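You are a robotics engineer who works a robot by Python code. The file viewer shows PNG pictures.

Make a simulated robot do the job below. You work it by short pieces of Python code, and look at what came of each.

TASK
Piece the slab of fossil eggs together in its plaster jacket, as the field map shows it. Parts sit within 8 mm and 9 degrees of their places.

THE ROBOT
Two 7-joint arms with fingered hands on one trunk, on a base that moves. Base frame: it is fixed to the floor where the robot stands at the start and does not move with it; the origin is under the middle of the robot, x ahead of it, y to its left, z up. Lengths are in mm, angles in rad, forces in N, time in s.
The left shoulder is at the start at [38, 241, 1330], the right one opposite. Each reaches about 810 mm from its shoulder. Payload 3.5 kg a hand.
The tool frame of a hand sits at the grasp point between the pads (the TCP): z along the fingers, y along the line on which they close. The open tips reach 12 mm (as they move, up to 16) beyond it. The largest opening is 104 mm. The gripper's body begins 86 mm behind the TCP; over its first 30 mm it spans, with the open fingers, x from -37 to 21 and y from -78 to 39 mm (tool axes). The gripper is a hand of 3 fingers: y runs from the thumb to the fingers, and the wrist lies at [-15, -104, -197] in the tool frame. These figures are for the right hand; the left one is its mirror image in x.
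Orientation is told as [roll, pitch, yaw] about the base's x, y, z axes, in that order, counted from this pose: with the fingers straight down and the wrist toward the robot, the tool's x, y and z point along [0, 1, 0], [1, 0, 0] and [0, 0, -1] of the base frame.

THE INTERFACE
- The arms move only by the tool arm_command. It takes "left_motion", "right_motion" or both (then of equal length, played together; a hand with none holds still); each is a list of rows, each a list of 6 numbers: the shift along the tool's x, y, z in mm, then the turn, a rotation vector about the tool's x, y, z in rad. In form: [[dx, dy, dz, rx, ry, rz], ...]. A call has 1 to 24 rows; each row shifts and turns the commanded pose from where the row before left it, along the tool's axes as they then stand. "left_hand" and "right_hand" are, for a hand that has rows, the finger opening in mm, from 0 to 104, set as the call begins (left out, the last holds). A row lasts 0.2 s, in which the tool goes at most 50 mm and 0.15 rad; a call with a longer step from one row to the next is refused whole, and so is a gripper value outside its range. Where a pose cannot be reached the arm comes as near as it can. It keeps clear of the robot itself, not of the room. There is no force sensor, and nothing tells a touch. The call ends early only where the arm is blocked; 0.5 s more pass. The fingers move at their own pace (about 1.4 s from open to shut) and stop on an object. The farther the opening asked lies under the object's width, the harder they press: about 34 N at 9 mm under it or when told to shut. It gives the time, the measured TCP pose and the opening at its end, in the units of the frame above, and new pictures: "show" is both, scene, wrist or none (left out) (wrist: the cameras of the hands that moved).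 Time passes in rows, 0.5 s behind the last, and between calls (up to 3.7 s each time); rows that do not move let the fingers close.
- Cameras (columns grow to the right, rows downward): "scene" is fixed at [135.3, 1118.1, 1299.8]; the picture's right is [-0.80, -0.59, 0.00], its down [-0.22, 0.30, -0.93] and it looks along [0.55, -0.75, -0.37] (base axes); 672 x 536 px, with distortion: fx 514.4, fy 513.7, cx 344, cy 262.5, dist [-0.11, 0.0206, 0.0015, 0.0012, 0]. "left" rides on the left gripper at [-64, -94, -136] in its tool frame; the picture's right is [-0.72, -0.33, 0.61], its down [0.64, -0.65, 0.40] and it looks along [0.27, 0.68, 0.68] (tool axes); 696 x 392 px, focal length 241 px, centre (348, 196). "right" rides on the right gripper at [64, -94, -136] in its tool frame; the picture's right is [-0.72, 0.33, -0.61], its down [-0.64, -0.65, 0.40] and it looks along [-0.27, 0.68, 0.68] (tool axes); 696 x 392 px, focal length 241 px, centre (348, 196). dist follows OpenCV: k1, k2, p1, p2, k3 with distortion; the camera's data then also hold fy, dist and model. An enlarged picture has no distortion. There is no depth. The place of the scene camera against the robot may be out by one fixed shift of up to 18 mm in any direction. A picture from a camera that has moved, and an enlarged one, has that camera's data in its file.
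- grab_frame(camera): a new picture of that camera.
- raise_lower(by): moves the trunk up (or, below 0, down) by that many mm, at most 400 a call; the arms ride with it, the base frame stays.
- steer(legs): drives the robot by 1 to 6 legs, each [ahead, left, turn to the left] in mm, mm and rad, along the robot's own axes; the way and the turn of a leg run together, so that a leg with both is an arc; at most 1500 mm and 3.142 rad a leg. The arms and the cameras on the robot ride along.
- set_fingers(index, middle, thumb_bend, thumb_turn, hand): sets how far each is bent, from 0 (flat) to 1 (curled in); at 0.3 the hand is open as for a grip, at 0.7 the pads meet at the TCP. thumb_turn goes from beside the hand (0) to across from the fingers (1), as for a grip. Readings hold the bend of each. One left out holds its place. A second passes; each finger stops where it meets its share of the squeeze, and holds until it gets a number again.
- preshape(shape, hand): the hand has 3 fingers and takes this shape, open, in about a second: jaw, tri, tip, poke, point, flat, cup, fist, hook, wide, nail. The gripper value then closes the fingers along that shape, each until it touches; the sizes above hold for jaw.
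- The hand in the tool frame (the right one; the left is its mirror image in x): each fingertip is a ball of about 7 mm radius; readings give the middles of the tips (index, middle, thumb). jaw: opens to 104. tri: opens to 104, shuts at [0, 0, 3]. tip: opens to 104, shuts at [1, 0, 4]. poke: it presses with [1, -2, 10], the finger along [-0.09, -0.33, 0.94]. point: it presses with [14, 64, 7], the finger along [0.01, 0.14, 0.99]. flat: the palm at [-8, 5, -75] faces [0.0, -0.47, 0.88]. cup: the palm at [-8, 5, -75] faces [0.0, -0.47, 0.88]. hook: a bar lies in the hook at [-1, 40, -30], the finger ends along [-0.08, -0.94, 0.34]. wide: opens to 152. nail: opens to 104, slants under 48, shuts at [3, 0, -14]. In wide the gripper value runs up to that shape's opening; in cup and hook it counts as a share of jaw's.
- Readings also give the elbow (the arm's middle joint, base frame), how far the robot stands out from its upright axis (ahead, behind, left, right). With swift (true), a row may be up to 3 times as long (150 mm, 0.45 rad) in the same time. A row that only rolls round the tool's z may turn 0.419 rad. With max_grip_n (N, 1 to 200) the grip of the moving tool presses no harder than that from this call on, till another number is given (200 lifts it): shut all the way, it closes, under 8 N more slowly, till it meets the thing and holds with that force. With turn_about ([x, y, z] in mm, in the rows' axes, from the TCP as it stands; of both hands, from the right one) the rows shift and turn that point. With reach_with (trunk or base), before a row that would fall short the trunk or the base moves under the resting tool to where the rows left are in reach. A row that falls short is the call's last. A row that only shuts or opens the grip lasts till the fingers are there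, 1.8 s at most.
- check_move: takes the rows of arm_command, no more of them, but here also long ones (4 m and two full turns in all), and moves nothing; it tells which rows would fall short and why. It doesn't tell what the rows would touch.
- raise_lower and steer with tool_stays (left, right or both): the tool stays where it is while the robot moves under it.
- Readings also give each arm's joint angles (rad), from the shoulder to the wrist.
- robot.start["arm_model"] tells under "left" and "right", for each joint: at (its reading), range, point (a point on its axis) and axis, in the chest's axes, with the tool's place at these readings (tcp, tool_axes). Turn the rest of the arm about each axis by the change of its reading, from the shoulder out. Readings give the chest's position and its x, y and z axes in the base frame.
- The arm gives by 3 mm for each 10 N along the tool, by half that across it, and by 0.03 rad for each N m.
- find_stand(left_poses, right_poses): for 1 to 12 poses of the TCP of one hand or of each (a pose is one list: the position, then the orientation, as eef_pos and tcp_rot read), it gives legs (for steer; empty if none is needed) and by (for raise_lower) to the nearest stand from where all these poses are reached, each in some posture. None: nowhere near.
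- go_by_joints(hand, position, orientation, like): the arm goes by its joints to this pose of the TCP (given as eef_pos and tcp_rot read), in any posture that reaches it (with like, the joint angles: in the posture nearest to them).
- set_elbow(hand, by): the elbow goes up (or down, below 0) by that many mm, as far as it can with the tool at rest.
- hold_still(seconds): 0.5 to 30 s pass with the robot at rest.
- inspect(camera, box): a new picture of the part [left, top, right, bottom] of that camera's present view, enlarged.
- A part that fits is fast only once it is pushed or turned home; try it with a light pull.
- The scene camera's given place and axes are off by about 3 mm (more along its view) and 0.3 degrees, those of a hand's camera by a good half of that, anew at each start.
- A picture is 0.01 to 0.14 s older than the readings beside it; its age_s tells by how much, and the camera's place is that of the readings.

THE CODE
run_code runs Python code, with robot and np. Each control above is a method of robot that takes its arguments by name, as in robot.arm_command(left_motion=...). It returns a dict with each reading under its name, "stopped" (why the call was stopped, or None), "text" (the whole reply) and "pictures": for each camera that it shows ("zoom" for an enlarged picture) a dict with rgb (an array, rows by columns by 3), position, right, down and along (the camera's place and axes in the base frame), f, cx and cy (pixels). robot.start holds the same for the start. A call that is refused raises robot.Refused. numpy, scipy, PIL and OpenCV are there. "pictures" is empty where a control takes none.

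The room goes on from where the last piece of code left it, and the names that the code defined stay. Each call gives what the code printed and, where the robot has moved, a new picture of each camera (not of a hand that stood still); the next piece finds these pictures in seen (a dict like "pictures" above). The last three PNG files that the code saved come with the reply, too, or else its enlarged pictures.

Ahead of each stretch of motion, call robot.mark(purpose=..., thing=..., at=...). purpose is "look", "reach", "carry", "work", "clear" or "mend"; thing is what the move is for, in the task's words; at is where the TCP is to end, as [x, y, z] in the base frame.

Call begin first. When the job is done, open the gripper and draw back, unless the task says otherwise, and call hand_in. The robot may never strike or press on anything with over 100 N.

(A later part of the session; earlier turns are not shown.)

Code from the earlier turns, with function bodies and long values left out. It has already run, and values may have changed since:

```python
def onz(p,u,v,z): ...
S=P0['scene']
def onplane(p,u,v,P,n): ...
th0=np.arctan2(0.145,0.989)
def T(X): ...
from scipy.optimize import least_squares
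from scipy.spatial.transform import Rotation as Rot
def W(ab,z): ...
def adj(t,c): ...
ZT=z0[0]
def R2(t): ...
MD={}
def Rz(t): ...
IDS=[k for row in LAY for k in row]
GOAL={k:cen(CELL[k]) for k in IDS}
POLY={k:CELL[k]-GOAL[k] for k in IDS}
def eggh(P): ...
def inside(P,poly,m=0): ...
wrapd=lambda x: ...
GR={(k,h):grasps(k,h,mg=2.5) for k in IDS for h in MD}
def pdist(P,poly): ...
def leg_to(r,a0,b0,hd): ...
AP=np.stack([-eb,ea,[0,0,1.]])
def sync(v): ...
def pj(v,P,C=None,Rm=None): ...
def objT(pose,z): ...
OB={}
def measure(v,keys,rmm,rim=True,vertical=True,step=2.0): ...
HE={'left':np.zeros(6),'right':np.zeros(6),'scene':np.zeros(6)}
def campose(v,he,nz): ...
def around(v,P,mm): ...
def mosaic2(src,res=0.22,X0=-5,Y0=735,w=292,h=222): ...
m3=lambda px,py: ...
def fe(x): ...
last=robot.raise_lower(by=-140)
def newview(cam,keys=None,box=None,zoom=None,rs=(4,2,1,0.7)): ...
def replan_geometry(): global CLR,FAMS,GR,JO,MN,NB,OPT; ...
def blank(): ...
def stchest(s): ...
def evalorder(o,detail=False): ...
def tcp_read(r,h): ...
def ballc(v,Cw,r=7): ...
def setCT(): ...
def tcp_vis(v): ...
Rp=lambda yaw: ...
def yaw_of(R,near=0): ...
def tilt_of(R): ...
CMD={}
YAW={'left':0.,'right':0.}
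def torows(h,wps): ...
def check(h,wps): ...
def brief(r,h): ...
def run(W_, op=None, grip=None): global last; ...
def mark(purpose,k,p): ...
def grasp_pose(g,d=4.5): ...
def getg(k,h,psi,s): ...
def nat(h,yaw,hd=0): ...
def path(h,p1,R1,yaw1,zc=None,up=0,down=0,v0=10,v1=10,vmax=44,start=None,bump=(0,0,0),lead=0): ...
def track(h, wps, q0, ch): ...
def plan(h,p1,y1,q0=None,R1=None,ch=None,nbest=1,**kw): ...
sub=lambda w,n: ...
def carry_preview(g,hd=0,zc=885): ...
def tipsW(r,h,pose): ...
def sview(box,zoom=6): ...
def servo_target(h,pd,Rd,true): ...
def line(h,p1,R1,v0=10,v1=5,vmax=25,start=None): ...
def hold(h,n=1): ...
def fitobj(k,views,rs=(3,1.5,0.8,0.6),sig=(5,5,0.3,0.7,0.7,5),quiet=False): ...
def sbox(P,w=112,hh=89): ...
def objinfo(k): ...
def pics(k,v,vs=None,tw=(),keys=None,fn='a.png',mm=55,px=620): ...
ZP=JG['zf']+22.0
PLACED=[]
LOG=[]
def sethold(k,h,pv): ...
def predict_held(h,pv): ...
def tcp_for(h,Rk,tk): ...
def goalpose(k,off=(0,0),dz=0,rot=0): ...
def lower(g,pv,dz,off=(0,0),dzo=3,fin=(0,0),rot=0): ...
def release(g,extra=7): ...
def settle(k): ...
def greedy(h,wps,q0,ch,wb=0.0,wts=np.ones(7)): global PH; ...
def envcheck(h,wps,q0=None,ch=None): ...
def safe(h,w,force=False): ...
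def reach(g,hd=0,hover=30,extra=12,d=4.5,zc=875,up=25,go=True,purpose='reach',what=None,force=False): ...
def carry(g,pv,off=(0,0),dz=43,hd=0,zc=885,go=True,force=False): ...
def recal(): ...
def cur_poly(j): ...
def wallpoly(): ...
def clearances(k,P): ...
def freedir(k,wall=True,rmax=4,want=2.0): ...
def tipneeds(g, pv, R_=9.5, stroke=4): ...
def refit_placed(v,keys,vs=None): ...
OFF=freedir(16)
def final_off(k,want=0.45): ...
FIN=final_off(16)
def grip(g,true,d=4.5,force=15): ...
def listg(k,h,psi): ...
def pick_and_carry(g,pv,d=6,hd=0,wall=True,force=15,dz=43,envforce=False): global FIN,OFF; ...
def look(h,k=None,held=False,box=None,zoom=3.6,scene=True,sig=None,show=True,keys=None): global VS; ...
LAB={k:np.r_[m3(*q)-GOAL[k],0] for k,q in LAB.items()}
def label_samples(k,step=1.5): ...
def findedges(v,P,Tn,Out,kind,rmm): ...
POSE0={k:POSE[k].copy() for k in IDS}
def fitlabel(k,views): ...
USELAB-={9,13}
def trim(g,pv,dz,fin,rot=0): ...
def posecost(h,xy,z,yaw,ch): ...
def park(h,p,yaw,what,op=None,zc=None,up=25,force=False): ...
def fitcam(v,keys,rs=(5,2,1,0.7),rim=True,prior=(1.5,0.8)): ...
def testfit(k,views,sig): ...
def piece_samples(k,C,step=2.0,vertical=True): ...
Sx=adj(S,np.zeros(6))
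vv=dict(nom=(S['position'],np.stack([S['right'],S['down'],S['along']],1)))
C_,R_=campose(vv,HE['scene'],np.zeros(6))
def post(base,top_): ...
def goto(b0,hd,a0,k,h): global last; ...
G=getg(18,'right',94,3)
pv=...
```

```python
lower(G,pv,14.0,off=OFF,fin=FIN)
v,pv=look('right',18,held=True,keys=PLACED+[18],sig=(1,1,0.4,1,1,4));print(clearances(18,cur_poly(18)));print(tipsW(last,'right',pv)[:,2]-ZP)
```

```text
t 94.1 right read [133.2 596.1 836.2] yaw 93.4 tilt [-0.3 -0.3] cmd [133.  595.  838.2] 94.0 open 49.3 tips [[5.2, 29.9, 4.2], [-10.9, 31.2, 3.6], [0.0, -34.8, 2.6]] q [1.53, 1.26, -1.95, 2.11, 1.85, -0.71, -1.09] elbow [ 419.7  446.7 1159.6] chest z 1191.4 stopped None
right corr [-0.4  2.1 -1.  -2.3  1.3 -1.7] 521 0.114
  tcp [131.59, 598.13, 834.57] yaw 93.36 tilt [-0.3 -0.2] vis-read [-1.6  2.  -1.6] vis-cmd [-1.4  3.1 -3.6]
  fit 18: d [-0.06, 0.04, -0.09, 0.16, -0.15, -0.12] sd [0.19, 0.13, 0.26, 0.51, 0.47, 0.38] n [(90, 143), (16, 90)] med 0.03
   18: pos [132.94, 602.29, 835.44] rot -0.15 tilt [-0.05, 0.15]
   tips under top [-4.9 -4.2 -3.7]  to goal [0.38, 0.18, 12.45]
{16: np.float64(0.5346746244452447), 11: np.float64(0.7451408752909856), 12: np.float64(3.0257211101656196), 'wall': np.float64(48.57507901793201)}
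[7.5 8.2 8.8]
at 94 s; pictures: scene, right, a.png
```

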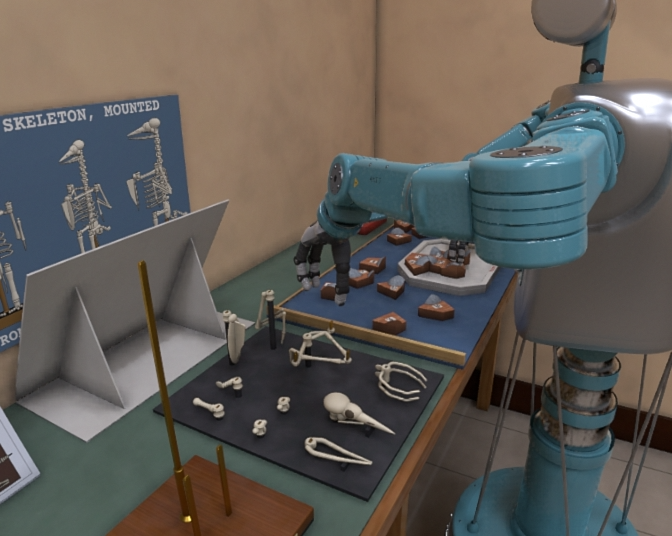

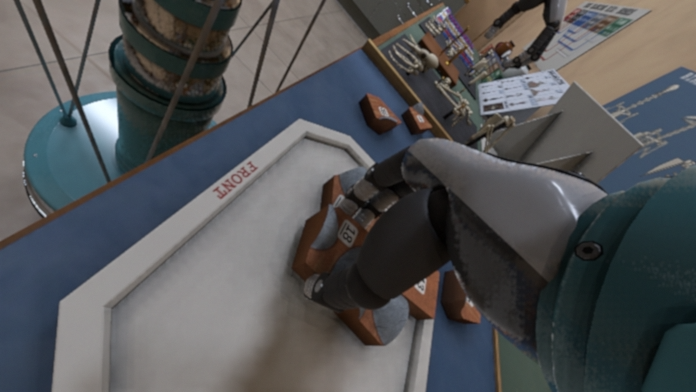

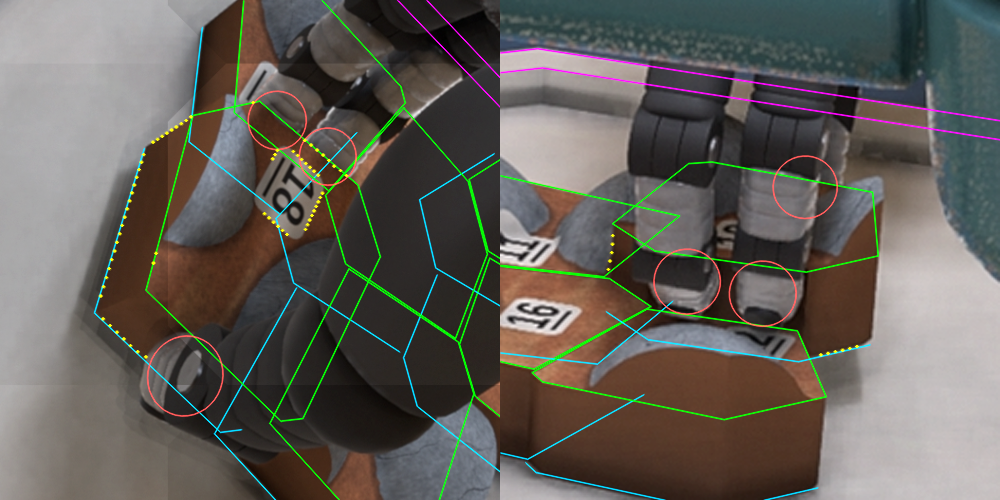

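```python
p,R=CMD['right'];mark('carry',18,p+[0,0,1.6]);run({'right':[(p+[-0.2,0,1.6],R,YAW['right'])]})
release(G,extra=5);R,t=OB[18];OB[18]=(R,np.r_[t[:2],ZP])
v,pv=look('right',18,keys=PLACED+[18],sig=(3,3,0.3,1,1,5));print(clearances(18,cur_poly(18)),OB[18][1][:2]-GOAL[18])
```

```text
t 94.8 right read [132.4 596.1 837.6] yaw 93.4 tilt [-0.3 -0.3] cmd [132.8 595.  839.8] 94.0 open 49.3 tips [[5.2, 29.9, 4.2], [-10.9, 31.2, 3.6], [0.0, -34.8, 2.6]] q [1.54, 1.26, -1.95, 2.11, 1.85, -0.72, -1.09] elbow [ 422.5  446.6 1158.3] chest z 1191.4 stopped None
t 95.9 right read [131.4 596.4 839.2] yaw 93.4 tilt [-0.3 -0.3] cmd [132.8 595.  839.8] 94.0 open 61.7 tips [[6.0, 37.3, 4.4], [-10.5, 37.9, 4.0], [-0.3, -39.6, 2.7]] q [1.54, 1.26, -1.94, 2.11, 1.85, -0.72, -1.09] elbow [ 420.1  445.3 1160.9] chest z 1191.4 stopped None
right corr [ 1.2  1.9 -1.8 -0.1  1.9 -0.5] 560 0.113
  tcp [131.58, 598.22, 837.32] yaw 93.39 tilt [-0.2 -0.3] vis-read [ 0.2  1.8 -1.9] vis-cmd [-1.2  3.2 -2.5]
  fit 18: d [1.13, -3.07, -0.15, 0.32, -0.05, 1.03] sd [0.14, 0.09, 0.19, 0.35, 0.36, 0.33] n [(123, 144), (10, 84)] med 0.03
   18: pos [134.07, 599.22, 822.84] rot 0.88 tilt [-0.1, -0.17]
   tips under top [10.3 10.7 11.5]  to goal [1.51, -2.89, -0.15]
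{16: np.float64(3.29442317639365), 11: np.float64(3.315156044749415), 12: np.float64(3.777814872974602), 'wall': np.float64(45.31686990024946)} [ 1.5 -2.9]
at 96 s; pictures: scene, right, a.png
```

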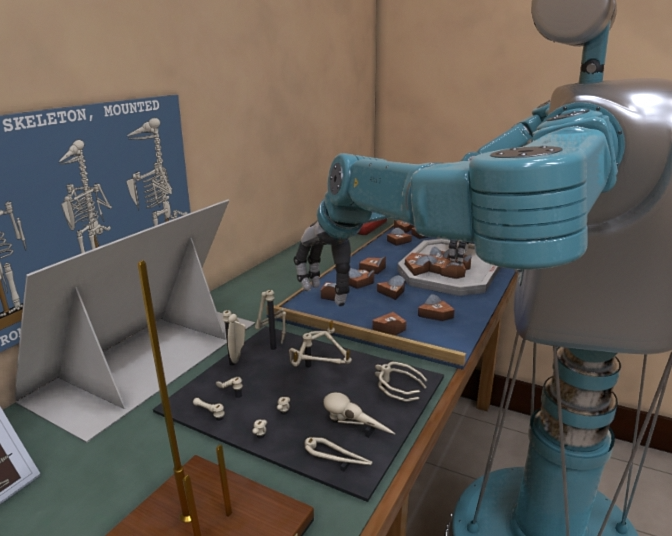

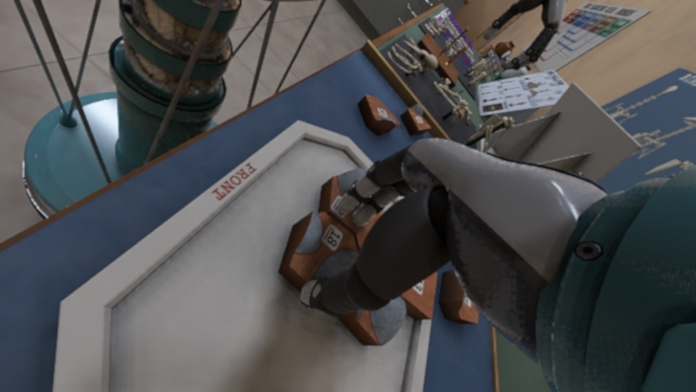

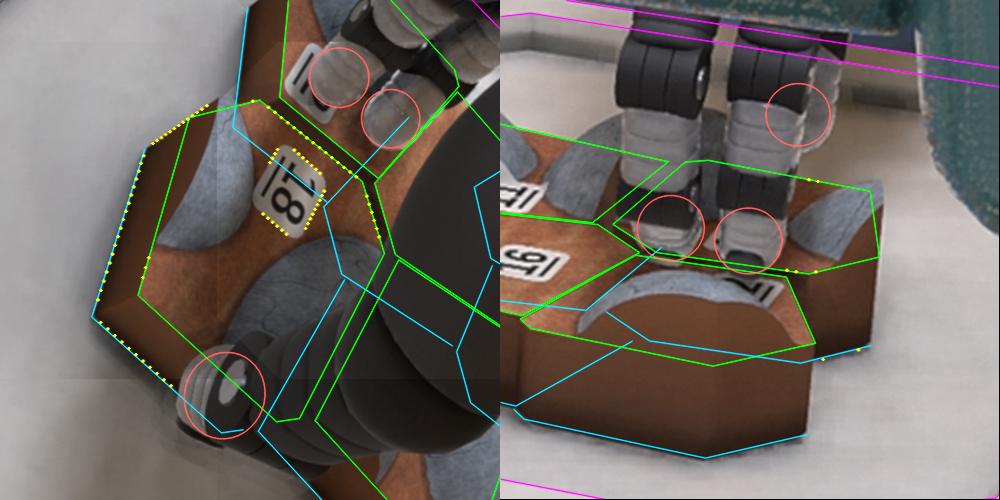

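```python
settle(18)
BIAS={k:np.zeros(2) for k in IDS}
gx,gy=np.meshgrid(np.arange(-45,45,0.5),np.arange(-45,45,0.5));GP=np.stack([gx.ravel(),gy.ravel()],1);COM={}
for k in IDS:
    q=GP[inside(GP,POLY[k])];w=22+eggh(q+GOAL[k]);COM[k]=(q*w[:,None]).sum(0)/w.sum()
def listg(k,h,psi):
    gs=[g for g in GR[k,h] if abs(wrapd(g['psi']-psi))<3];x=R2(np.radians(gs[0]['psi']))@[-1,0];print(f'  piece {k} psi {gs[0]["psi"]:.0f} skew {gs[0]["skew"]:.0f} w {gs[len(gs)//2]["w"]:.1f} s_com {COM[k]@x:.1f}')
    for g in gs:
        if g['s']%2==0: print(f"   s {g['s']:.0f} mg {g['mg']:.1f} H",{j:round(x) for j,x in g['H'].items() if j in PLACED},'dist',{j:round(float(d),1) for j in PLACED if (d:=pdist(g['balls']+GOAL[k],cur_poly(j)).min())<13},'M',{j:round(x,1) for j,x in g['M'].items() if j not in PLACED})
listg(5,'right',87)
G=getg(5,'right',87,3)
if reach(G):
    v,pv=look('right',5,scene=False,sig=(1,1,0.2,0.2,0.2,1),show=False);refit_placed(v,PLACED,sview([390,225,510,300]))
```

```text
piece 5 psi 87 skew 5 w 52.2 s_com -0.6
   s -2 mg 2.7 H {12: 10} dist {12: 5.3} M {}
   s 0 mg 4.7 H {12: 2} dist {12: 7.0} M {}
   s 2 mg 6.7 H {} dist {12: 8.7} M {}
   s 4 mg 8.7 H {} dist {12: 10.4} M {}
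   s 6 mg 10.7 H {} dist {12: 12.3} M {}
   s 8 mg 12.7 H {} dist {} M {}
   s 10 mg 11.1 H {} dist {} M {}
   s 12 mg 9.1 H {} dist {} M {}
   s 14 mg 7.1 H {} dist {} M {}
 plan right: cost 5.5 margin 0.34 bump 60,0 lead 0 rows 17 q end [1.56, 0.57, -1.89, 1.8, 0.65, -1.2, 1.68] elbow [ 281.9  598.  1138.4] maxX 425
  env ok n 17/17 elbow X 289..426 zmin 1100 wrist/cam X -36..236 Ymax 715 minmargin 0.34 qend [1.38, 0.6, -1.66, 1.8, 0.58, -1.29, 1.54]
t 99.8 right read [ 39.  802.7 836.5] yaw -7.5 tilt [-0.1  0.4] cmd [ 39.3 801.4 838.3] -7.4 open 62.0 tips [[6.0, 37.3, 4.4], [-10.5, 37.9, 4.0], [-0.3, -39.6, 2.7]] q [1.44, 0.6, -1.74, 1.8, 0.6, -1.25, 1.59] elbow [ 287.8  589.1 1113.9] chest z 1190.7 stopped None
right corr [-0.6 -0.7  0.2 -0.2 -0.5 -2.2] 265 0.062
  tcp [38.9, 804.27, 835.98] yaw -7.55 tilt [0.1 0.4] vis-read [-0.1  1.5 -0.5] vis-cmd [-0.4  2.9 -2.4]
  fit 5: d [0.07, 0.05, -0.11, -0.01, -0.16, -0.01] sd [0.08, 0.13, 0.17, 0.18, 0.15, 0.18] n [(175, 221)] med 0.05
   5: pos [42.26, 800.62, 808.73] rot -93.91 tilt [-0.16, 0.01]
   tips under top [22.9 23.1 24.6]  to goal [-55.19, 250.92, -14.25]
   13: off nominal [0.18, 0.36] rot 0.48 moved [-0.05, 0.01, -0.03] sd [0.34, 0.17, 0.56] n 63 med 0.01
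   17: off nominal [-0.58, -0.59] rot -0.69 moved [-0.21, 0.02, -0.05] sd [0.27, 0.19, 0.41] n 96 med 0.02
   16: off nominal [-0.34, -0.52] rot -0.71 moved [-0.19, -0.02, -0.12] sd [0.32, 0.25, 0.92] n 69 med 0.04
   11: off nominal [-0.52, 0.46] rot -0.22 moved [-0.15, 0.12, -0.09] sd [0.46, 0.46, 0.92] n 14 med 0.02
   12: off nominal [-2.52, 0.14] rot 0.04 moved [-0.44, -0.06, -0.07] sd [0.41, 0.18, 0.51] n 77 med 0.04
   18: off nominal [1.47, -2.9] rot 0.82 moved [-0.04, -0.0, -0.06] sd [0.31, 0.28, 0.85] n 56 med 0.02
at 100 s; pictures: scene, right
```

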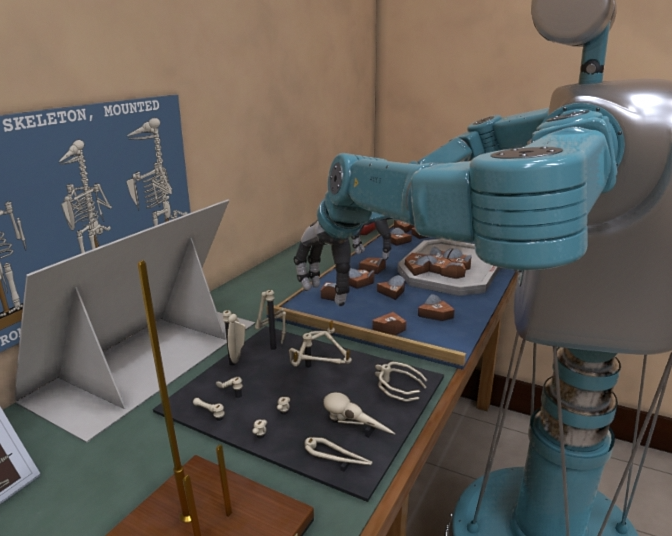

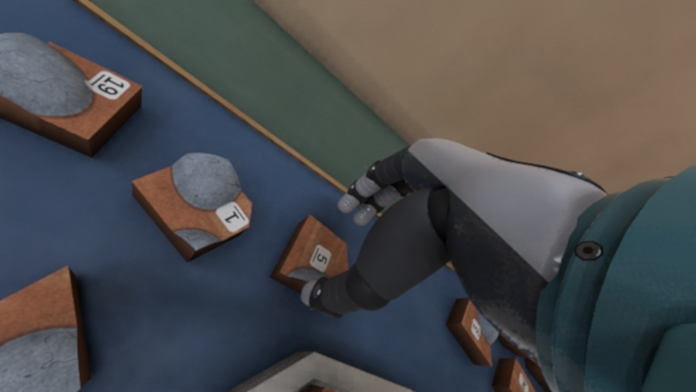

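```python
def steps(g,pv,lst,rot=0,purpose='carry'):
    h=g['h'];k=g['k'];w=[];st_=None;t=OB[k][1];cur=t[2]-ZP;o0=np.array(lst[0][0])
    if cur-lst[0][1]>15 and np.linalg.norm(t[:2]-GOAL[k]-o0)>0.7: lst=[(o0,cur-3)]+list(lst)
    for i,(o,z) in enumerate(lst):
        p,R=servo_target(h,*tcp_for(h,*goalpose(k,o,z,rot)),pv);w+=line(h,p,R,v0=8,v1=3.5,vmax=13,start=st_);st_=w[-1]
    mark(purpose,k,p);run({h:w})
v,pv=pick_and_carry(G,pv,d=6,wall=False)
```

```text
t 100.8 right read [ 38.6 799.  807.9] yaw -7.4 tilt [ 0.2 -0.3] cmd [ 39.7 798.5 809.1] -7.2 open 62.0 tips [[6.0, 37.3, 4.4], [-10.5, 37.9, 4.0], [-0.3, -39.6, 2.7]] q [1.39, 0.57, -1.76, 1.74, 0.55, -1.23, 1.6] elbow [ 280.5  585.5 1097.2] chest z 1190.7 stopped None
t 102.6 right read [ 38.7 799.2 807.7] yaw -7.4 tilt [ 0.1 -0.3] cmd [ 39.7 798.5 809.1] -7.2 open 45.8 tips [[6.6, 28.8, 3.7], [-11.3, 30.2, 4.5], [0.6, -32.3, 2.3]] q [1.38, 0.57, -1.76, 1.74, 0.55, -1.23, 1.6] elbow [ 280.5  585.5 1097.2] chest z 1190.7 stopped None
right corr [-0.5 -2.3 -0.7 -0.2  0.9  0.9] 189 0.072
  tcp [38.99, 801.36, 806.89] yaw -7.45 tilt [ 0.2 -0.2] vis-read [ 0.2  2.1 -0.8] vis-cmd [-0.7  2.9 -2.2]
  fit 5: d [-0.21, -0.98, -0.03, -0.13, -0.11, -0.33] sd [0.08, 0.12, 0.11, 0.26, 0.18, 0.19] n [(155, 220), (144, 190)] med 0.05
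   5: pos [42.06, 799.64, 808.7] rot -94.24 tilt [-0.27, 0.14]
   tips under top [-5.5 -6.3 -4.1]  to goal [-55.4, 249.94, -14.28]
  at goal {12: 1.83, 18: -1.09, 'wall': 0.89} offset [-3.  -1.7] clr 2.06
  final offset [-2.  -0.4] {12: 1.35, 18: 0.36, 'wall': 0.5}
  tip needs [{}, {}, {}]
 plan right: cost 6.2 margin 0.07 bump 30,0 lead 0.7 rows 17 q end [1.27, 1.35, -1.65, 2.43, 1.44, -0.74, -0.55] elbow [ 430.1  418.7 1144.7] maxX 431
  env ok n 17/17 elbow X 284..429 zmin 1101 wrist/cam X -37..198 Ymax 712 minmargin 0.07 qend [1.65, 1.32, -2.07, 2.43, 1.45, -0.64, -0.53]
t 106.4 right read [ 93.9 543.4 863.5] yaw 86.4 tilt [-0.2 -0.1] cmd [ 93.4 542.8 865.7] 86.8 open 45.7 tips [[6.6, 28.8, 3.7], [-11.3, 30.2, 4.5], [0.6, -32.3, 2.3]] q [1.66, 1.31, -2.09, 2.42, 1.44, -0.62, -0.53] elbow [ 428.5  431.  1169.3] chest z 1191.3 stopped None
right corr [ 0.   1.8 -0.8 -1.1 -0.3 -1.1] 430 0.078
  tcp [91.81, 545.99, 863.18] yaw 86.39 tilt [-0.2 -0.1] vis-read [-2.1  2.6 -0.3] vis-cmd [-1.6  3.2 -2.5]
  fit 5: d [0.15, -0.2, -0.02, 0.56, -0.63, -0.01] sd [0.2, 0.12, 0.28, 0.26, 0.5, 0.22] n [(144, 220), (12, 234)] med 0.03
   5: pos [93.48, 548.97, 864.95] rot -0.41 tilt [-0.35, -0.67]
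   tips under top [-5.1 -6.1 -4.3]  to goal [-3.98, -0.72, 41.96]
at 106 s; pictures: scene, right, a.png
```

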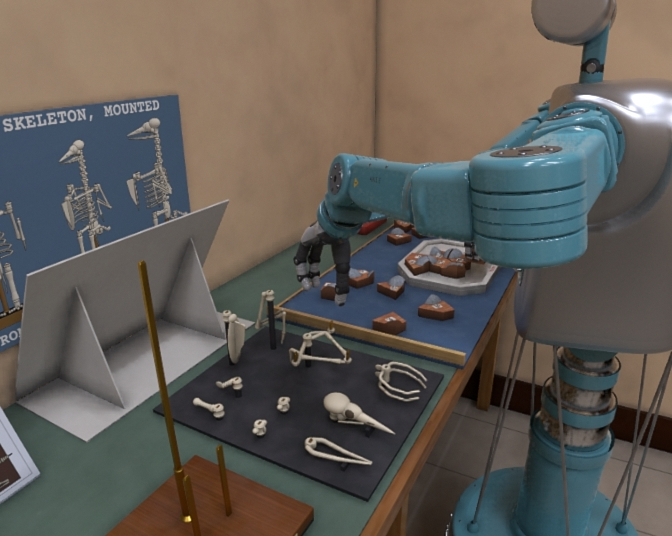

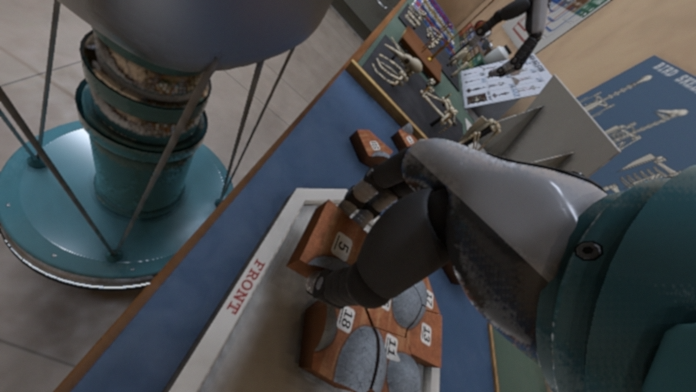

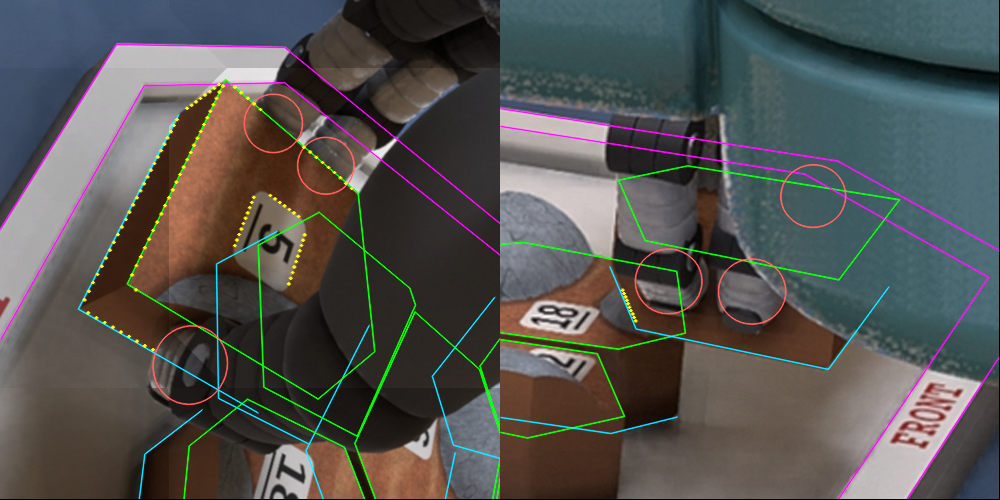

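```python
steps(G,pv,[((0,-3.8),11),((0,0.9),10.5),((0,0.2),0.8)])
v,pv=look('right',5,held=True,keys=PLACED+[5],sig=(1,1,0.4,1,1,4));refit_placed(v,[18,12]);print(clearances(5,cur_poly(5)))
```

```text
t 108.4 right read [ 95.4 544.6 823.7] yaw 87.0 tilt [-0.4  0.6] cmd [ 97.4 543.6 824.6] 87.2 open 44.2 tips [[6.6, 28.8, 3.7], [-11.9, 28.8, 4.3], [0.6, -32.3, 2.3]] q [1.56, 1.26, -2.13, 2.32, 1.42, -0.53, -0.6] elbow [ 424.   445.5 1155.3] chest z 1189.9 stopped None
right corr [ 0.3  1.  -1.1  0.1  1.5 -0.1] 379 0.093
  tcp [95.28, 546.4, 822.52] yaw 86.89 tilt [-0.4  0.6] vis-read [-0.1  1.8 -1.2] vis-cmd [-2.1  2.8 -2.1]
  fit 5: d [0.32, 0.23, -0.47, -1.0, -0.25, -0.86] sd [0.15, 0.08, 0.18, 0.25, 0.44, 0.19] n [(131, 220), (114, 210)] med 0.04
   5: pos [97.25, 549.65, 823.78] rot -0.77 tilt [-0.38, 1.01]
   tips under top [-4.6 -5.1 -4.1]  to goal [-0.2, -0.05, 0.8]
   18: off nominal [1.8, -1.79] rot -0.01 moved [0.33, 1.11, -0.83] sd [0.09, 0.12, 0.4] n 74 med 0.02
no edges for 12
{12: np.float64(1.580590533544182), 18: np.float64(0.20825993631115125), 'wall': np.float64(0.5002154901945914)}
at 108 s; pictures: scene, right, a.png
```

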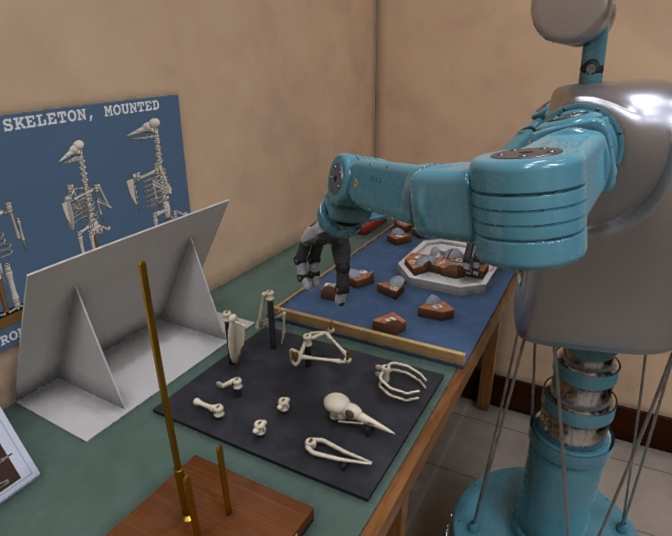

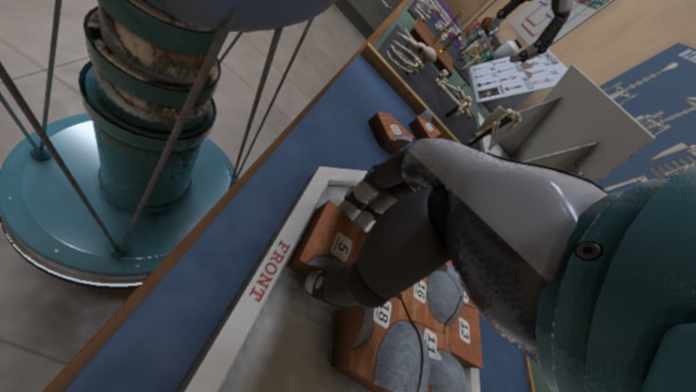

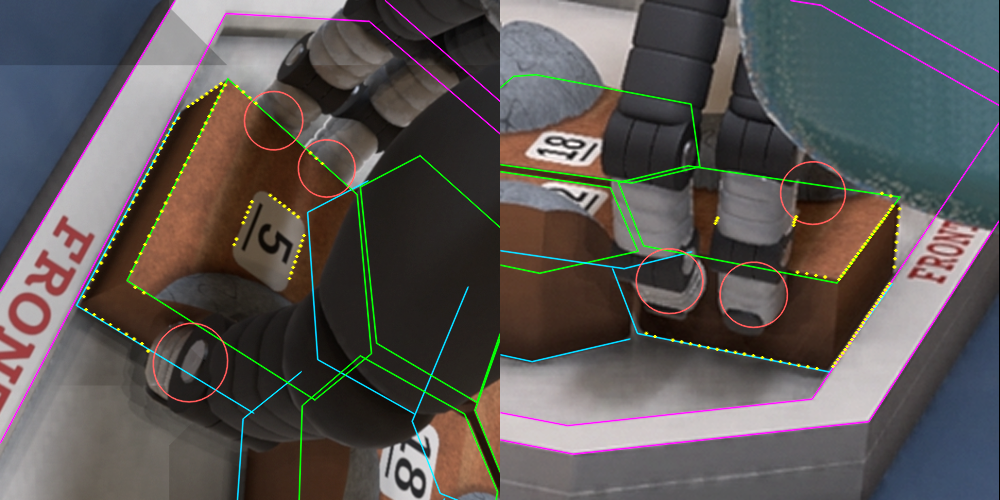

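```python
def let_go(g,extra=6,show=False):
    k,h=g['k'],g['h'];release(g,extra);R,t=OB[k];OB[k]=(Rz(np.array(np.arctan2(R[1,0],R[0,0]))),np.r_[t[:2],ZP])
    v,pv=look(h,k,keys=PLACED+[k],sig=(3,3,1.5,2,2,5),show=show);R,t=OB[k]
    ok=abs(t[2]-ZP)<0.9 and R[2,2]>np.cos(np.radians(1.8))
    if ok:
        OB[k]=(Rz(np.array(np.arctan2(R[1,0],R[0,0]))),np.r_[t[:2],ZP]);refit_placed(v,[k],VS)
    else: print('NOT FLAT?');pics(k,v,VS,keys=PLACED+[k],px=600)
    return ok,v,pv
ok,v,pv=let_go(G);listg(19,'right',93)
G=getg(19,'right',93,2)
if ok and reach(G):
    v,pv=look('right',19,scene=False,sig=(1,1,0.2,0.2,0.2,1),show=False);fitlabel(19,[v]);refit_placed(v,PLACED,sview([390,225,510,300]))
```

```text
t 109.6 right read [ 95.4 544.5 823.3] yaw 87.0 tilt [-0.4  0.6] cmd [ 97.4 543.6 824.6] 87.2 open 58.1 tips [[7.0, 36.0, 4.0], [-12.1, 37.3, 3.8], [0.2, -37.7, 2.8]] q [1.56, 1.26, -2.13, 2.32, 1.42, -0.52, -0.6] elbow [ 424.   445.5 1155.3] chest z 1189.9 stopped None
right corr [ 0.3  1.1 -1.4  0.   1.4 -0.1] 382 0.073
  tcp [95.31, 546.28, 821.87] yaw 86.87 tilt [-0.4  0.7] vis-read [-0.1  1.8 -1.4] vis-cmd [-2.1  2.6 -2.7]
  fit 5: d [0.39, -0.21, -0.26, 0.57, -0.35, 0.09] sd [0.17, 0.09, 0.22, 0.26, 0.4, 0.19] n [(152, 220), (103, 209)] med 0.05
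   5: pos [97.64, 549.44, 822.72] rot -0.68 tilt [-0.35, -0.57]
   tips under top [-4.2 -4.4 -4.1]  to goal [0.19, -0.25, -0.26]
   5: off nominal [0.49, -0.37] rot -0.65 moved [0.3, -0.12, 0.03] sd [0.08, 0.05, 0.17] n 245 med 0.07
  piece 19 psi 93 skew -7 w 50.0 s_com 2.1
   s -10 mg 3.4 H {13: 8} dist {13: 0.0} M {}
   s -8 mg 5.4 H {13: 8} dist {13: 0.0} M {}
   s -6 mg 7.4 H {13: 8} dist {13: 0.0} M {}
   s -4 mg 9.4 H {13: 8} dist {13: 0.0} M {}
   s -2 mg 11.4 H {13: 8} dist {13: 0.0} M {}
   s 0 mg 13.4 H {13: 8} dist {13: 0.0} M {}
   s 2 mg 12.7 H {13: 8} dist {13: 0.0} M {}
   s 4 mg 10.7 H {13: 8} dist {13: 0.0, 11: 12.5} M {}
   s 6 mg 8.7 H {13: 8} dist {13: 0.0, 11: 10.8} M {}
   s 8 mg 6.7 H {13: 8} dist {13: 0.0, 11: 9.3} M {}
   s 10 mg 4.7 H {13: 8} dist {13: 0.0, 11: 7.8} M {}
   s 12 mg 2.7 H {13: 8, 11: 4} dist {13: 0.0, 11: 6.3} M {}
 plan right: cost 6.2 margin 0.13 bump 90,0 lead 0 rows 15 q end [1.6, 0.08, -1.94, 1.4, 0.82, -0.99, 1.46] elbow [ 137.9  633.9 1143.3] maxX 423
  env ok n 15/15 elbow X 149..427 zmin 1100 wrist/cam X -185..203 Ymax 724 minmargin 0.13 qend [1.43, 0.12, -1.71, 1.4, 0.69, -1.12, 1.31]
t 113.1 right read [-146.8  817.2  837.6] yaw 13.3 tilt [0.1 0. ] cmd [-145.9  814.3  838.3] 13.6 open 62.3 tips [[6.3, 37.3, 3.9], [-11.1, 37.9, 3.8], [-0.5, -39.1, 2.7]] q [1.43, 0.11, -1.72, 1.38, 0.69, -1.1, 1.31] elbow [ 148.   620.8 1103.2] chest z 1191.0 stopped None
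right corr [  1.   -1.3   5.  -12.2  16.4   0.2] 52 0.04
  tcp [-148.1, 817.54, 839.48] yaw 13.24 tilt [0.6 1.1] vis-read [-1.3  0.3  1.9] vis-cmd [-2.2  3.2  1.1]
  fit 19: d [-1.2, 0.96, 0.25, 0.1, 0.05, -0.27] sd [0.1, 0.16, 0.19, 0.2, 0.19, 0.26] n [(142, 190)] med 0.11
   19: pos [-145.03, 815.36, 809.09] rot -79.46 tilt [0.05, -0.1]
   tips under top [26.2 25.9 28.1]  to goal [-287.04, 114.87, -13.9]
   label 19 [-14.49, 11.41] 35 0.09
   13: off nominal [0.14, 0.35] rot 0.42 moved [-0.04, -0.01, -0.07] sd [0.34, 0.17, 0.56] n 60 med 0.01
   17: off nominal [-0.66, -0.63] rot -0.72 moved [-0.07, -0.04, -0.03] sd [0.27, 0.19, 0.41] n 100 med 0.04
   16: off nominal [-0.41, -0.51] rot -0.78 moved [-0.06, 0.01, -0.07] sd [0.32, 0.28, 0.92] n 67 med 0.07
   11: off nominal [-0.6, 0.48] rot -0.23 moved [-0.08, 0.02, -0.01] sd [0.46, 0.5, 0.92] n 12 med 0.00
   12: off nominal [-3.1, -0.13] rot 0.37 moved [-0.58, -0.28, 0.32] sd [0.46, 0.24, 0.64] n 79 med 0.20
   18: off nominal [1.95, -1.66] rot -0.10 moved [0.15, 0.13, -0.09] sd [0.33, 0.3, 0.88] n 42 med 0.02
   5: off nominal [0.45, -0.28] rot -0.48 moved [-0.04, 0.1, 0.17] sd [0.26, 0.09, 0.33] n 165 med 0.03
at 113 s; pictures: scene, right
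```

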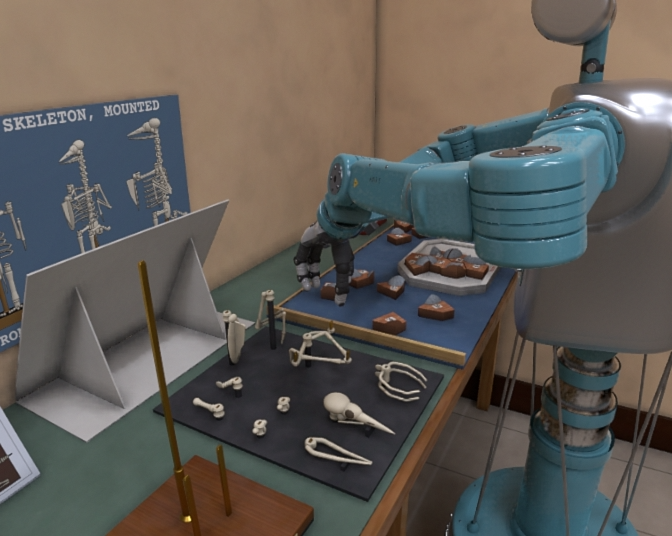

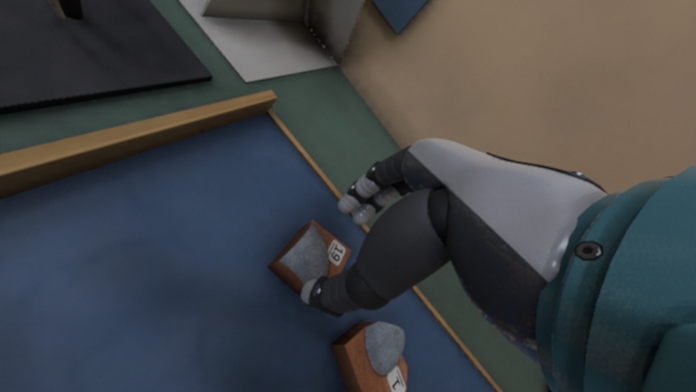

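```python
def fitcam(v,keys,rs=(5,2,1,0.7),rim=True,prior=(1.5,3.0)):
    C0,R0_=v['C'].copy(),v['Rm'].copy();x=np.zeros(6);sg=np.repeat(prior,3)
    for r in rs:
        M=measure(v,keys,r,rim,False,3.0)
        if not M: break
        P=np.vstack([m['L'] if m['k']=='J' else m['L']@OB[m['k']][0].T+OB[m['k']][1] for m in M]);q,n,dep=[np.concatenate([m[a] for m in M]) for a in('q','n','dep')]
        w=np.concatenate([np.where(m['kind']==1,0.5,1)*(0.5 if m['k'] in PLACED else 1) for m in M]);fs=max(0.15,r/5)
        def f(x,raw=False):
            e=((pj(v,P,C0+x[:3],Rot.from_rotvec(x[3:]/1000).as_matrix()@R0_)[0]-q)*n).sum(1)*dep/v['f']
            return e if raw else np.r_[w*np.sign(e)*fs*np.sqrt(np.log1p((e/fs)**2))/0.4,x/sg]
        s=least_squares(f,x,method='lm');x=s.x
        v['C']=C0+x[:3];v['Rm']=Rot.from_rotvec(x[3:]/1000).as_matrix()@R0_
    sync(v);return (x,len(P),np.median(np.abs(f(x,True)))) if M else (x,0,0)
def look0(g):
    # hover over a piece that has not been touched: it serves as a landmark itself
    h,k=g['h'],g['k'];v=newview(h,keys=IDS,box=[215,0,696,392] if h=='left' else [0,0,481,392],zoom=3.6);pv=tcp_vis(v)
    print(f'  tcp {np.round(pv[0],2).tolist()} yaw {yaw_of(pv[1],YAW[h]):.2f} tilt {tilt_of(pv[1])[:2]} vis-read {pv[0]-tcp_read(last,h)[0]} vis-cmd {pv[0]-CMD[h][0]}')
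    fitobj(k,[v],sig=(1,1,0.1,0.1,0.1,1));fitlabel(k,[v]);blank();return v,pv
OB[19]=objT(POSE0[19],ZT);LAB[19][:2]=[-14.59,11.31];LOG.pop()
v,pv=look0(G)
vl=newview('left',keys=IDS,box=[380,0,696,260],zoom=3.6);fitobj(19,[v,vl],sig=(1,1,0.1,0.1,0.1,1));print(objinfo(19))
```

```text
right corr [ 0.2 -1.7 -0.5 -1.3  1.2 -1.4] 116 0.058
  tcp [-146.66, 818.63, 835.76] yaw 13.15 tilt [0.2 0.1] vis-read [ 0.1  1.4 -1.8] vis-cmd [-0.8  4.3 -2.6]
  fit 19: d [0.21, 0.03, -0.03, -0.01, -0.01, 0.37] sd [0.11, 0.11, 0.1, 0.1, 0.1, 0.28] n [(124, 189)] med 0.12
   label 19 [-14.52, 11.09] 35 0.03
left corr [ 0.5  0.4 -0.6  0.3 -0.9  0.8] 357 0.065
  fit 19: d [0.15, 0.14, -0.05, -0.03, 0.03, 0.03] sd [0.08, 0.09, 0.08, 0.09, 0.1, 0.21] n [(128, 189), (134, 178)] med 0.15
19: pos [-143.46, 814.57, 808.76] rot -78.79 tilt [0.03, 0.04]
at 113 s; pictures: none, as the robot has not moved
```

```python
def edgeres(k,vv,r=1.5):
    for m in measure(vv,[k],r,False,True,1.5):
        R,t=OB[k];e=-((pj(vv,m['L']@R.T+t)[0]-m['q'])*m['n']).sum(1)*m['dep']/vv['f']
        print(vv['cam'],[(int(kd),int(ee),round(float(np.median(e[s])),2),round(float(e[s][-1]-e[s][0]),2),int(s.sum())) for kd,ee in sorted(set(zip(m['kind'],m['e']))) if (s:=(m['kind']==kd)&(m['e']==ee)).sum()>2])
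print(np.round(POLY[19],1).tolist());edgeres(19,v);edgeres(19,vl);pics(19,v,vl,mm=45,px=650)
```

```text
[[22.8, -26.3], [26.3, 23.3], [-26.5, 23.2], [-24.3, -21.9]]
right [(0, 1, -0.17, 0.51, 15), (0, 2, -0.01, 0.16, 28), (1, 0, -0.64, 0.5, 22), (1, 3, -0.21, 0.46, 29), (2, 3, -0.3, 0.04, 11), (5, 20, -0.05, -0.04, 5), (5, 21, 0.07, -0.11, 13), (5, 22, 0.06, -0.09, 9), (5, 23, -0.22, -0.06, 8)]
left [(0, 0, -0.02, -0.0, 4), (0, 1, -0.08, 0.43, 24), (0, 2, 0.01, 0.32, 21), (1, 0, -0.71, 0.46, 31), (1, 3, -0.32, 0.68, 29), (2, 1, -0.22, 0.27, 8), (2, 3, -0.22, -0.06, 11), (5, 21, -0.03, -0.22, 5)]
at 113 s; pictures: a.png
```

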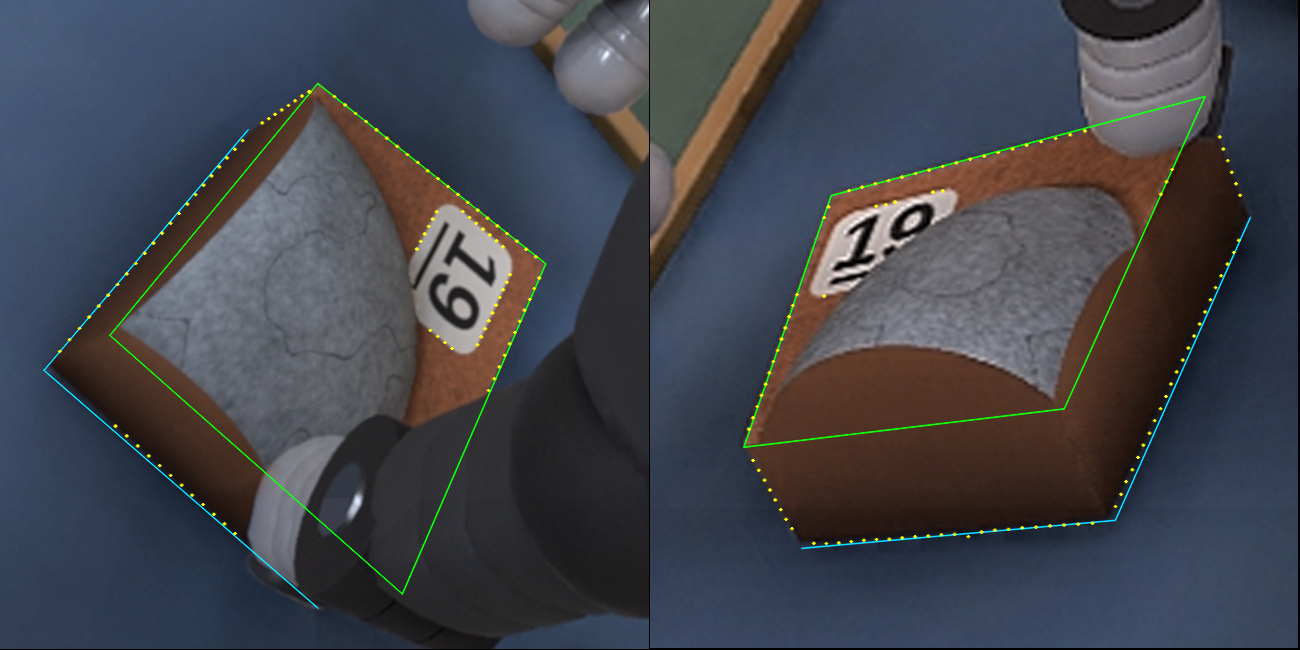

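```python
USELAB.discard(19);fitobj(19,[v,vl],sig=(2,2,0.1,0.1,0.1,5));USELAB.add(19);fitlabel(19,[v]);print(objinfo(19))
v,pv=pick_and_carry(G,pv,d=4.5,wall=False,force=18)
```

```text
fit 19: d [0.2, 0.15, -0.07, -0.04, 0.04, -0.19] sd [0.08, 0.1, 0.09, 0.09, 0.1, 0.22] n [(98, 154), (128, 154)] med 0.12
   label 19 [-14.44, 10.72] 34 0.04
19: pos [-143.27, 814.72, 808.69] rot -78.98 tilt [0.07, 0.08]
t 114.1 right read [-144.9  812.5  808.8] yaw 13.8 tilt [-0.   0.1] cmd [-144.5  810.3  810.8] 14.2 open 62.3 tips [[6.3, 37.3, 3.9], [-11.1, 37.9, 3.8], [-0.5, -39.1, 2.7]] q [1.38, 0.11, -1.74, 1.35, 0.64, -1.06, 1.32] elbow [ 146.2  621.2 1084.7] chest z 1191.0 stopped None
t 115.9 right read [-144.7  812.6  808.8] yaw 13.8 tilt [-0.   0.1] cmd [-144.5  810.3  810.8] 14.2 open 41.8 tips [[5.8, 28.0, 4.3], [-11.0, 28.2, 3.9], [0.4, -30.9, 2.8]] q [1.38, 0.11, -1.74, 1.35, 0.64, -1.06, 1.32] elbow [ 146.2  621.2 1084.7] chest z 1191.0 stopped None
right corr [-0.5 -0.8 -0.6 -0.7  0.6  0.2] 53 0.057
  tcp [-144.66, 813.86, 808.98] yaw 13.63 tilt [0.  0.2] vis-read [-0.   1.3  0.2] vis-cmd [-0.2  3.6 -1.8]
  fit 19: d [0.37, -1.62, -0.03, -0.08, -0.37, -1.27] sd [0.15, 0.22, 0.21, 0.55, 0.43, 0.35] n [(91, 183), (57, 150)] med 0.05
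   19: pos [-142.89, 813.09, 808.66] rot -80.24 tilt [-0.3, 0.16]
   tips under top [-3.8 -3.6 -2.6]  to goal [-284.9, 112.61, -14.33]
  at goal {13: 0.34, 11: 0.15, 'wall': 0.89} offset [1.6 1.9] clr 2.04
  final offset [0.2 0.4] {13: 0.56, 11: 0.56, 'wall': 0.49}
  tip needs [{13: 13.3}, {13: 13.1}, {}]
 plan right: cost 5.7 margin 0.47 bump 60,50 lead 0 rows 15 q end [0.68, 0.81, -0.51, 1.73, 1.55, -1.53, -1.1] elbow [ 351.   467.5 1014. ] maxX 351
  env ok n 15/15 elbow X 149..393 zmin 1090 wrist/cam X -183..246 Ymax 747 minmargin 0.52 qend [1.36, 1.07, -1.52, 1.73, 1.98, -1.04, -1.2]
t 119.5 right read [142.7 697.5 864.7] yaw 93.4 tilt [-0.7  0.3] cmd [142.7 698.3 867.6] 93.9 open 40.8 tips [[5.1, 27.8, 3.9], [-11.0, 28.2, 3.9], [-1.5, -30.9, 3.3]] q [1.42, 1.07, -1.61, 1.72, 2.03, -1.0, -1.23] elbow [ 391.9  493.9 1140.8] chest z 1191.1 stopped None
right corr [ 1.2  2.1 -0.9  0.2  1.8 -1.1] 661 0.138
  tcp [141.6, 700.46, 863.97] yaw 93.42 tilt [-0.7  0.4] vis-read [-1.1  3.  -0.7] vis-cmd [-1.1  2.2 -3.6]
  fit 19: d [0.1, 0.94, 0.0, -0.2, -0.86, 1.35] sd [0.19, 0.19, 0.3, 0.83, 0.77, 0.52] n [(45, 181), (50, 183)] med 0.03
   19: pos [142.76, 703.01, 863.63] rot 0.89 tilt [-0.33, 0.2]
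   tips under top [-3.  -3.1 -3.5]  to goal [0.75, 2.52, 40.64]
at 120 s; pictures: scene, right, a.png
```

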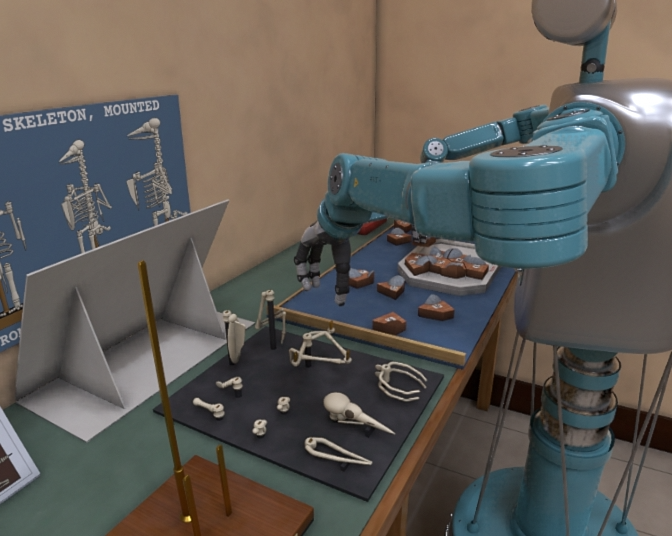

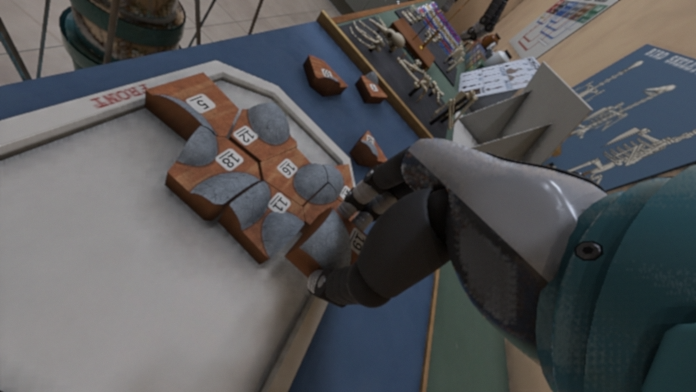

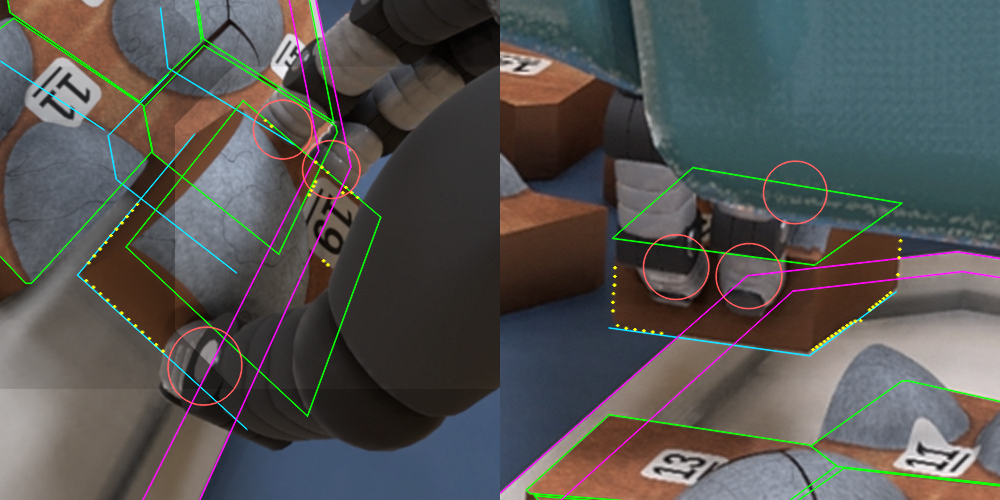

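```python
steps(G,pv,[((1.6,1.9),15.5),((0.1,0.2),13.2)])
v,pv=look('right',19,held=True,keys=PLACED+[19],sig=(1,1,0.4,1,1,4));print(clearances(19,cur_poly(19)));print(tipsW(last,'right',pv)[:,2]-ZP);refit_placed(v,[11,12,18,5,16],VS)
```

```text
t 120.8 right read [141.2 695.8 837.4] yaw 93.0 tilt [-0.7  0.5] cmd [142.  696.  840.1] 93.0 open 40.8 tips [[5.1, 27.8, 3.9], [-11.0, 28.2, 3.9], [-1.5, -30.9, 3.3]] q [1.36, 1.05, -1.61, 1.69, 2.01, -0.95, -1.26] elbow [ 389.4  497.9 1125.2] chest z 1191.1 stopped None
right corr [ 0.7  2.  -0.4 -0.3  1.7  0.3] 671 0.144
  tcp [140.71, 698.46, 836.61] yaw 92.95 tilt [-0.6  0.5] vis-read [-0.5  2.7 -0.8] vis-cmd [-1.3  2.5 -3.5]
  fit 19: d [0.02, -0.08, 0.04, -0.08, 0.03, -0.23] sd [0.24, 0.22, 0.34, 0.93, 0.76, 0.58] n [(22, 151), (9, 115)] med 0.01
   19: pos [141.91, 700.92, 836.31] rot 0.19 tilt [-0.37, 0.33]
   tips under top [-3.1 -3.1 -3.5]  to goal [-0.1, 0.43, 13.32]
{13: np.float64(0.3279771494603665), 11: np.float64(0.49394183655169854), 'wall': np.float64(0.3708770972834827)}
[10.1 10.  10. ]
   11: off nominal [-0.68, 0.36] rot -0.01 moved [-0.09, -0.12, 0.22] sd [0.08, 0.09, 0.24] n 80 med 0.02
   12: off nominal [-2.26, 0.23] rot 0.26 moved [0.84, 0.36, -0.1] sd [0.09, 0.08, 0.24] n 129 med 0.03
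   18: off nominal [1.84, -1.61] rot 0.09 moved [-0.1, 0.04, 0.19] sd [0.06, 0.06, 0.2] n 172 med 0.04
   5: off nominal [0.52, -0.22] rot -0.64 moved [0.07, 0.05, -0.16] sd [0.08, 0.05, 0.2] n 215 med 0.05
   16: off nominal [-0.3, -0.53] rot -0.73 moved [0.11, -0.02, 0.04] sd [0.12, 0.08, 0.53] n 139 med 0.04
at 121 s; pictures: scene, right, a.png
```

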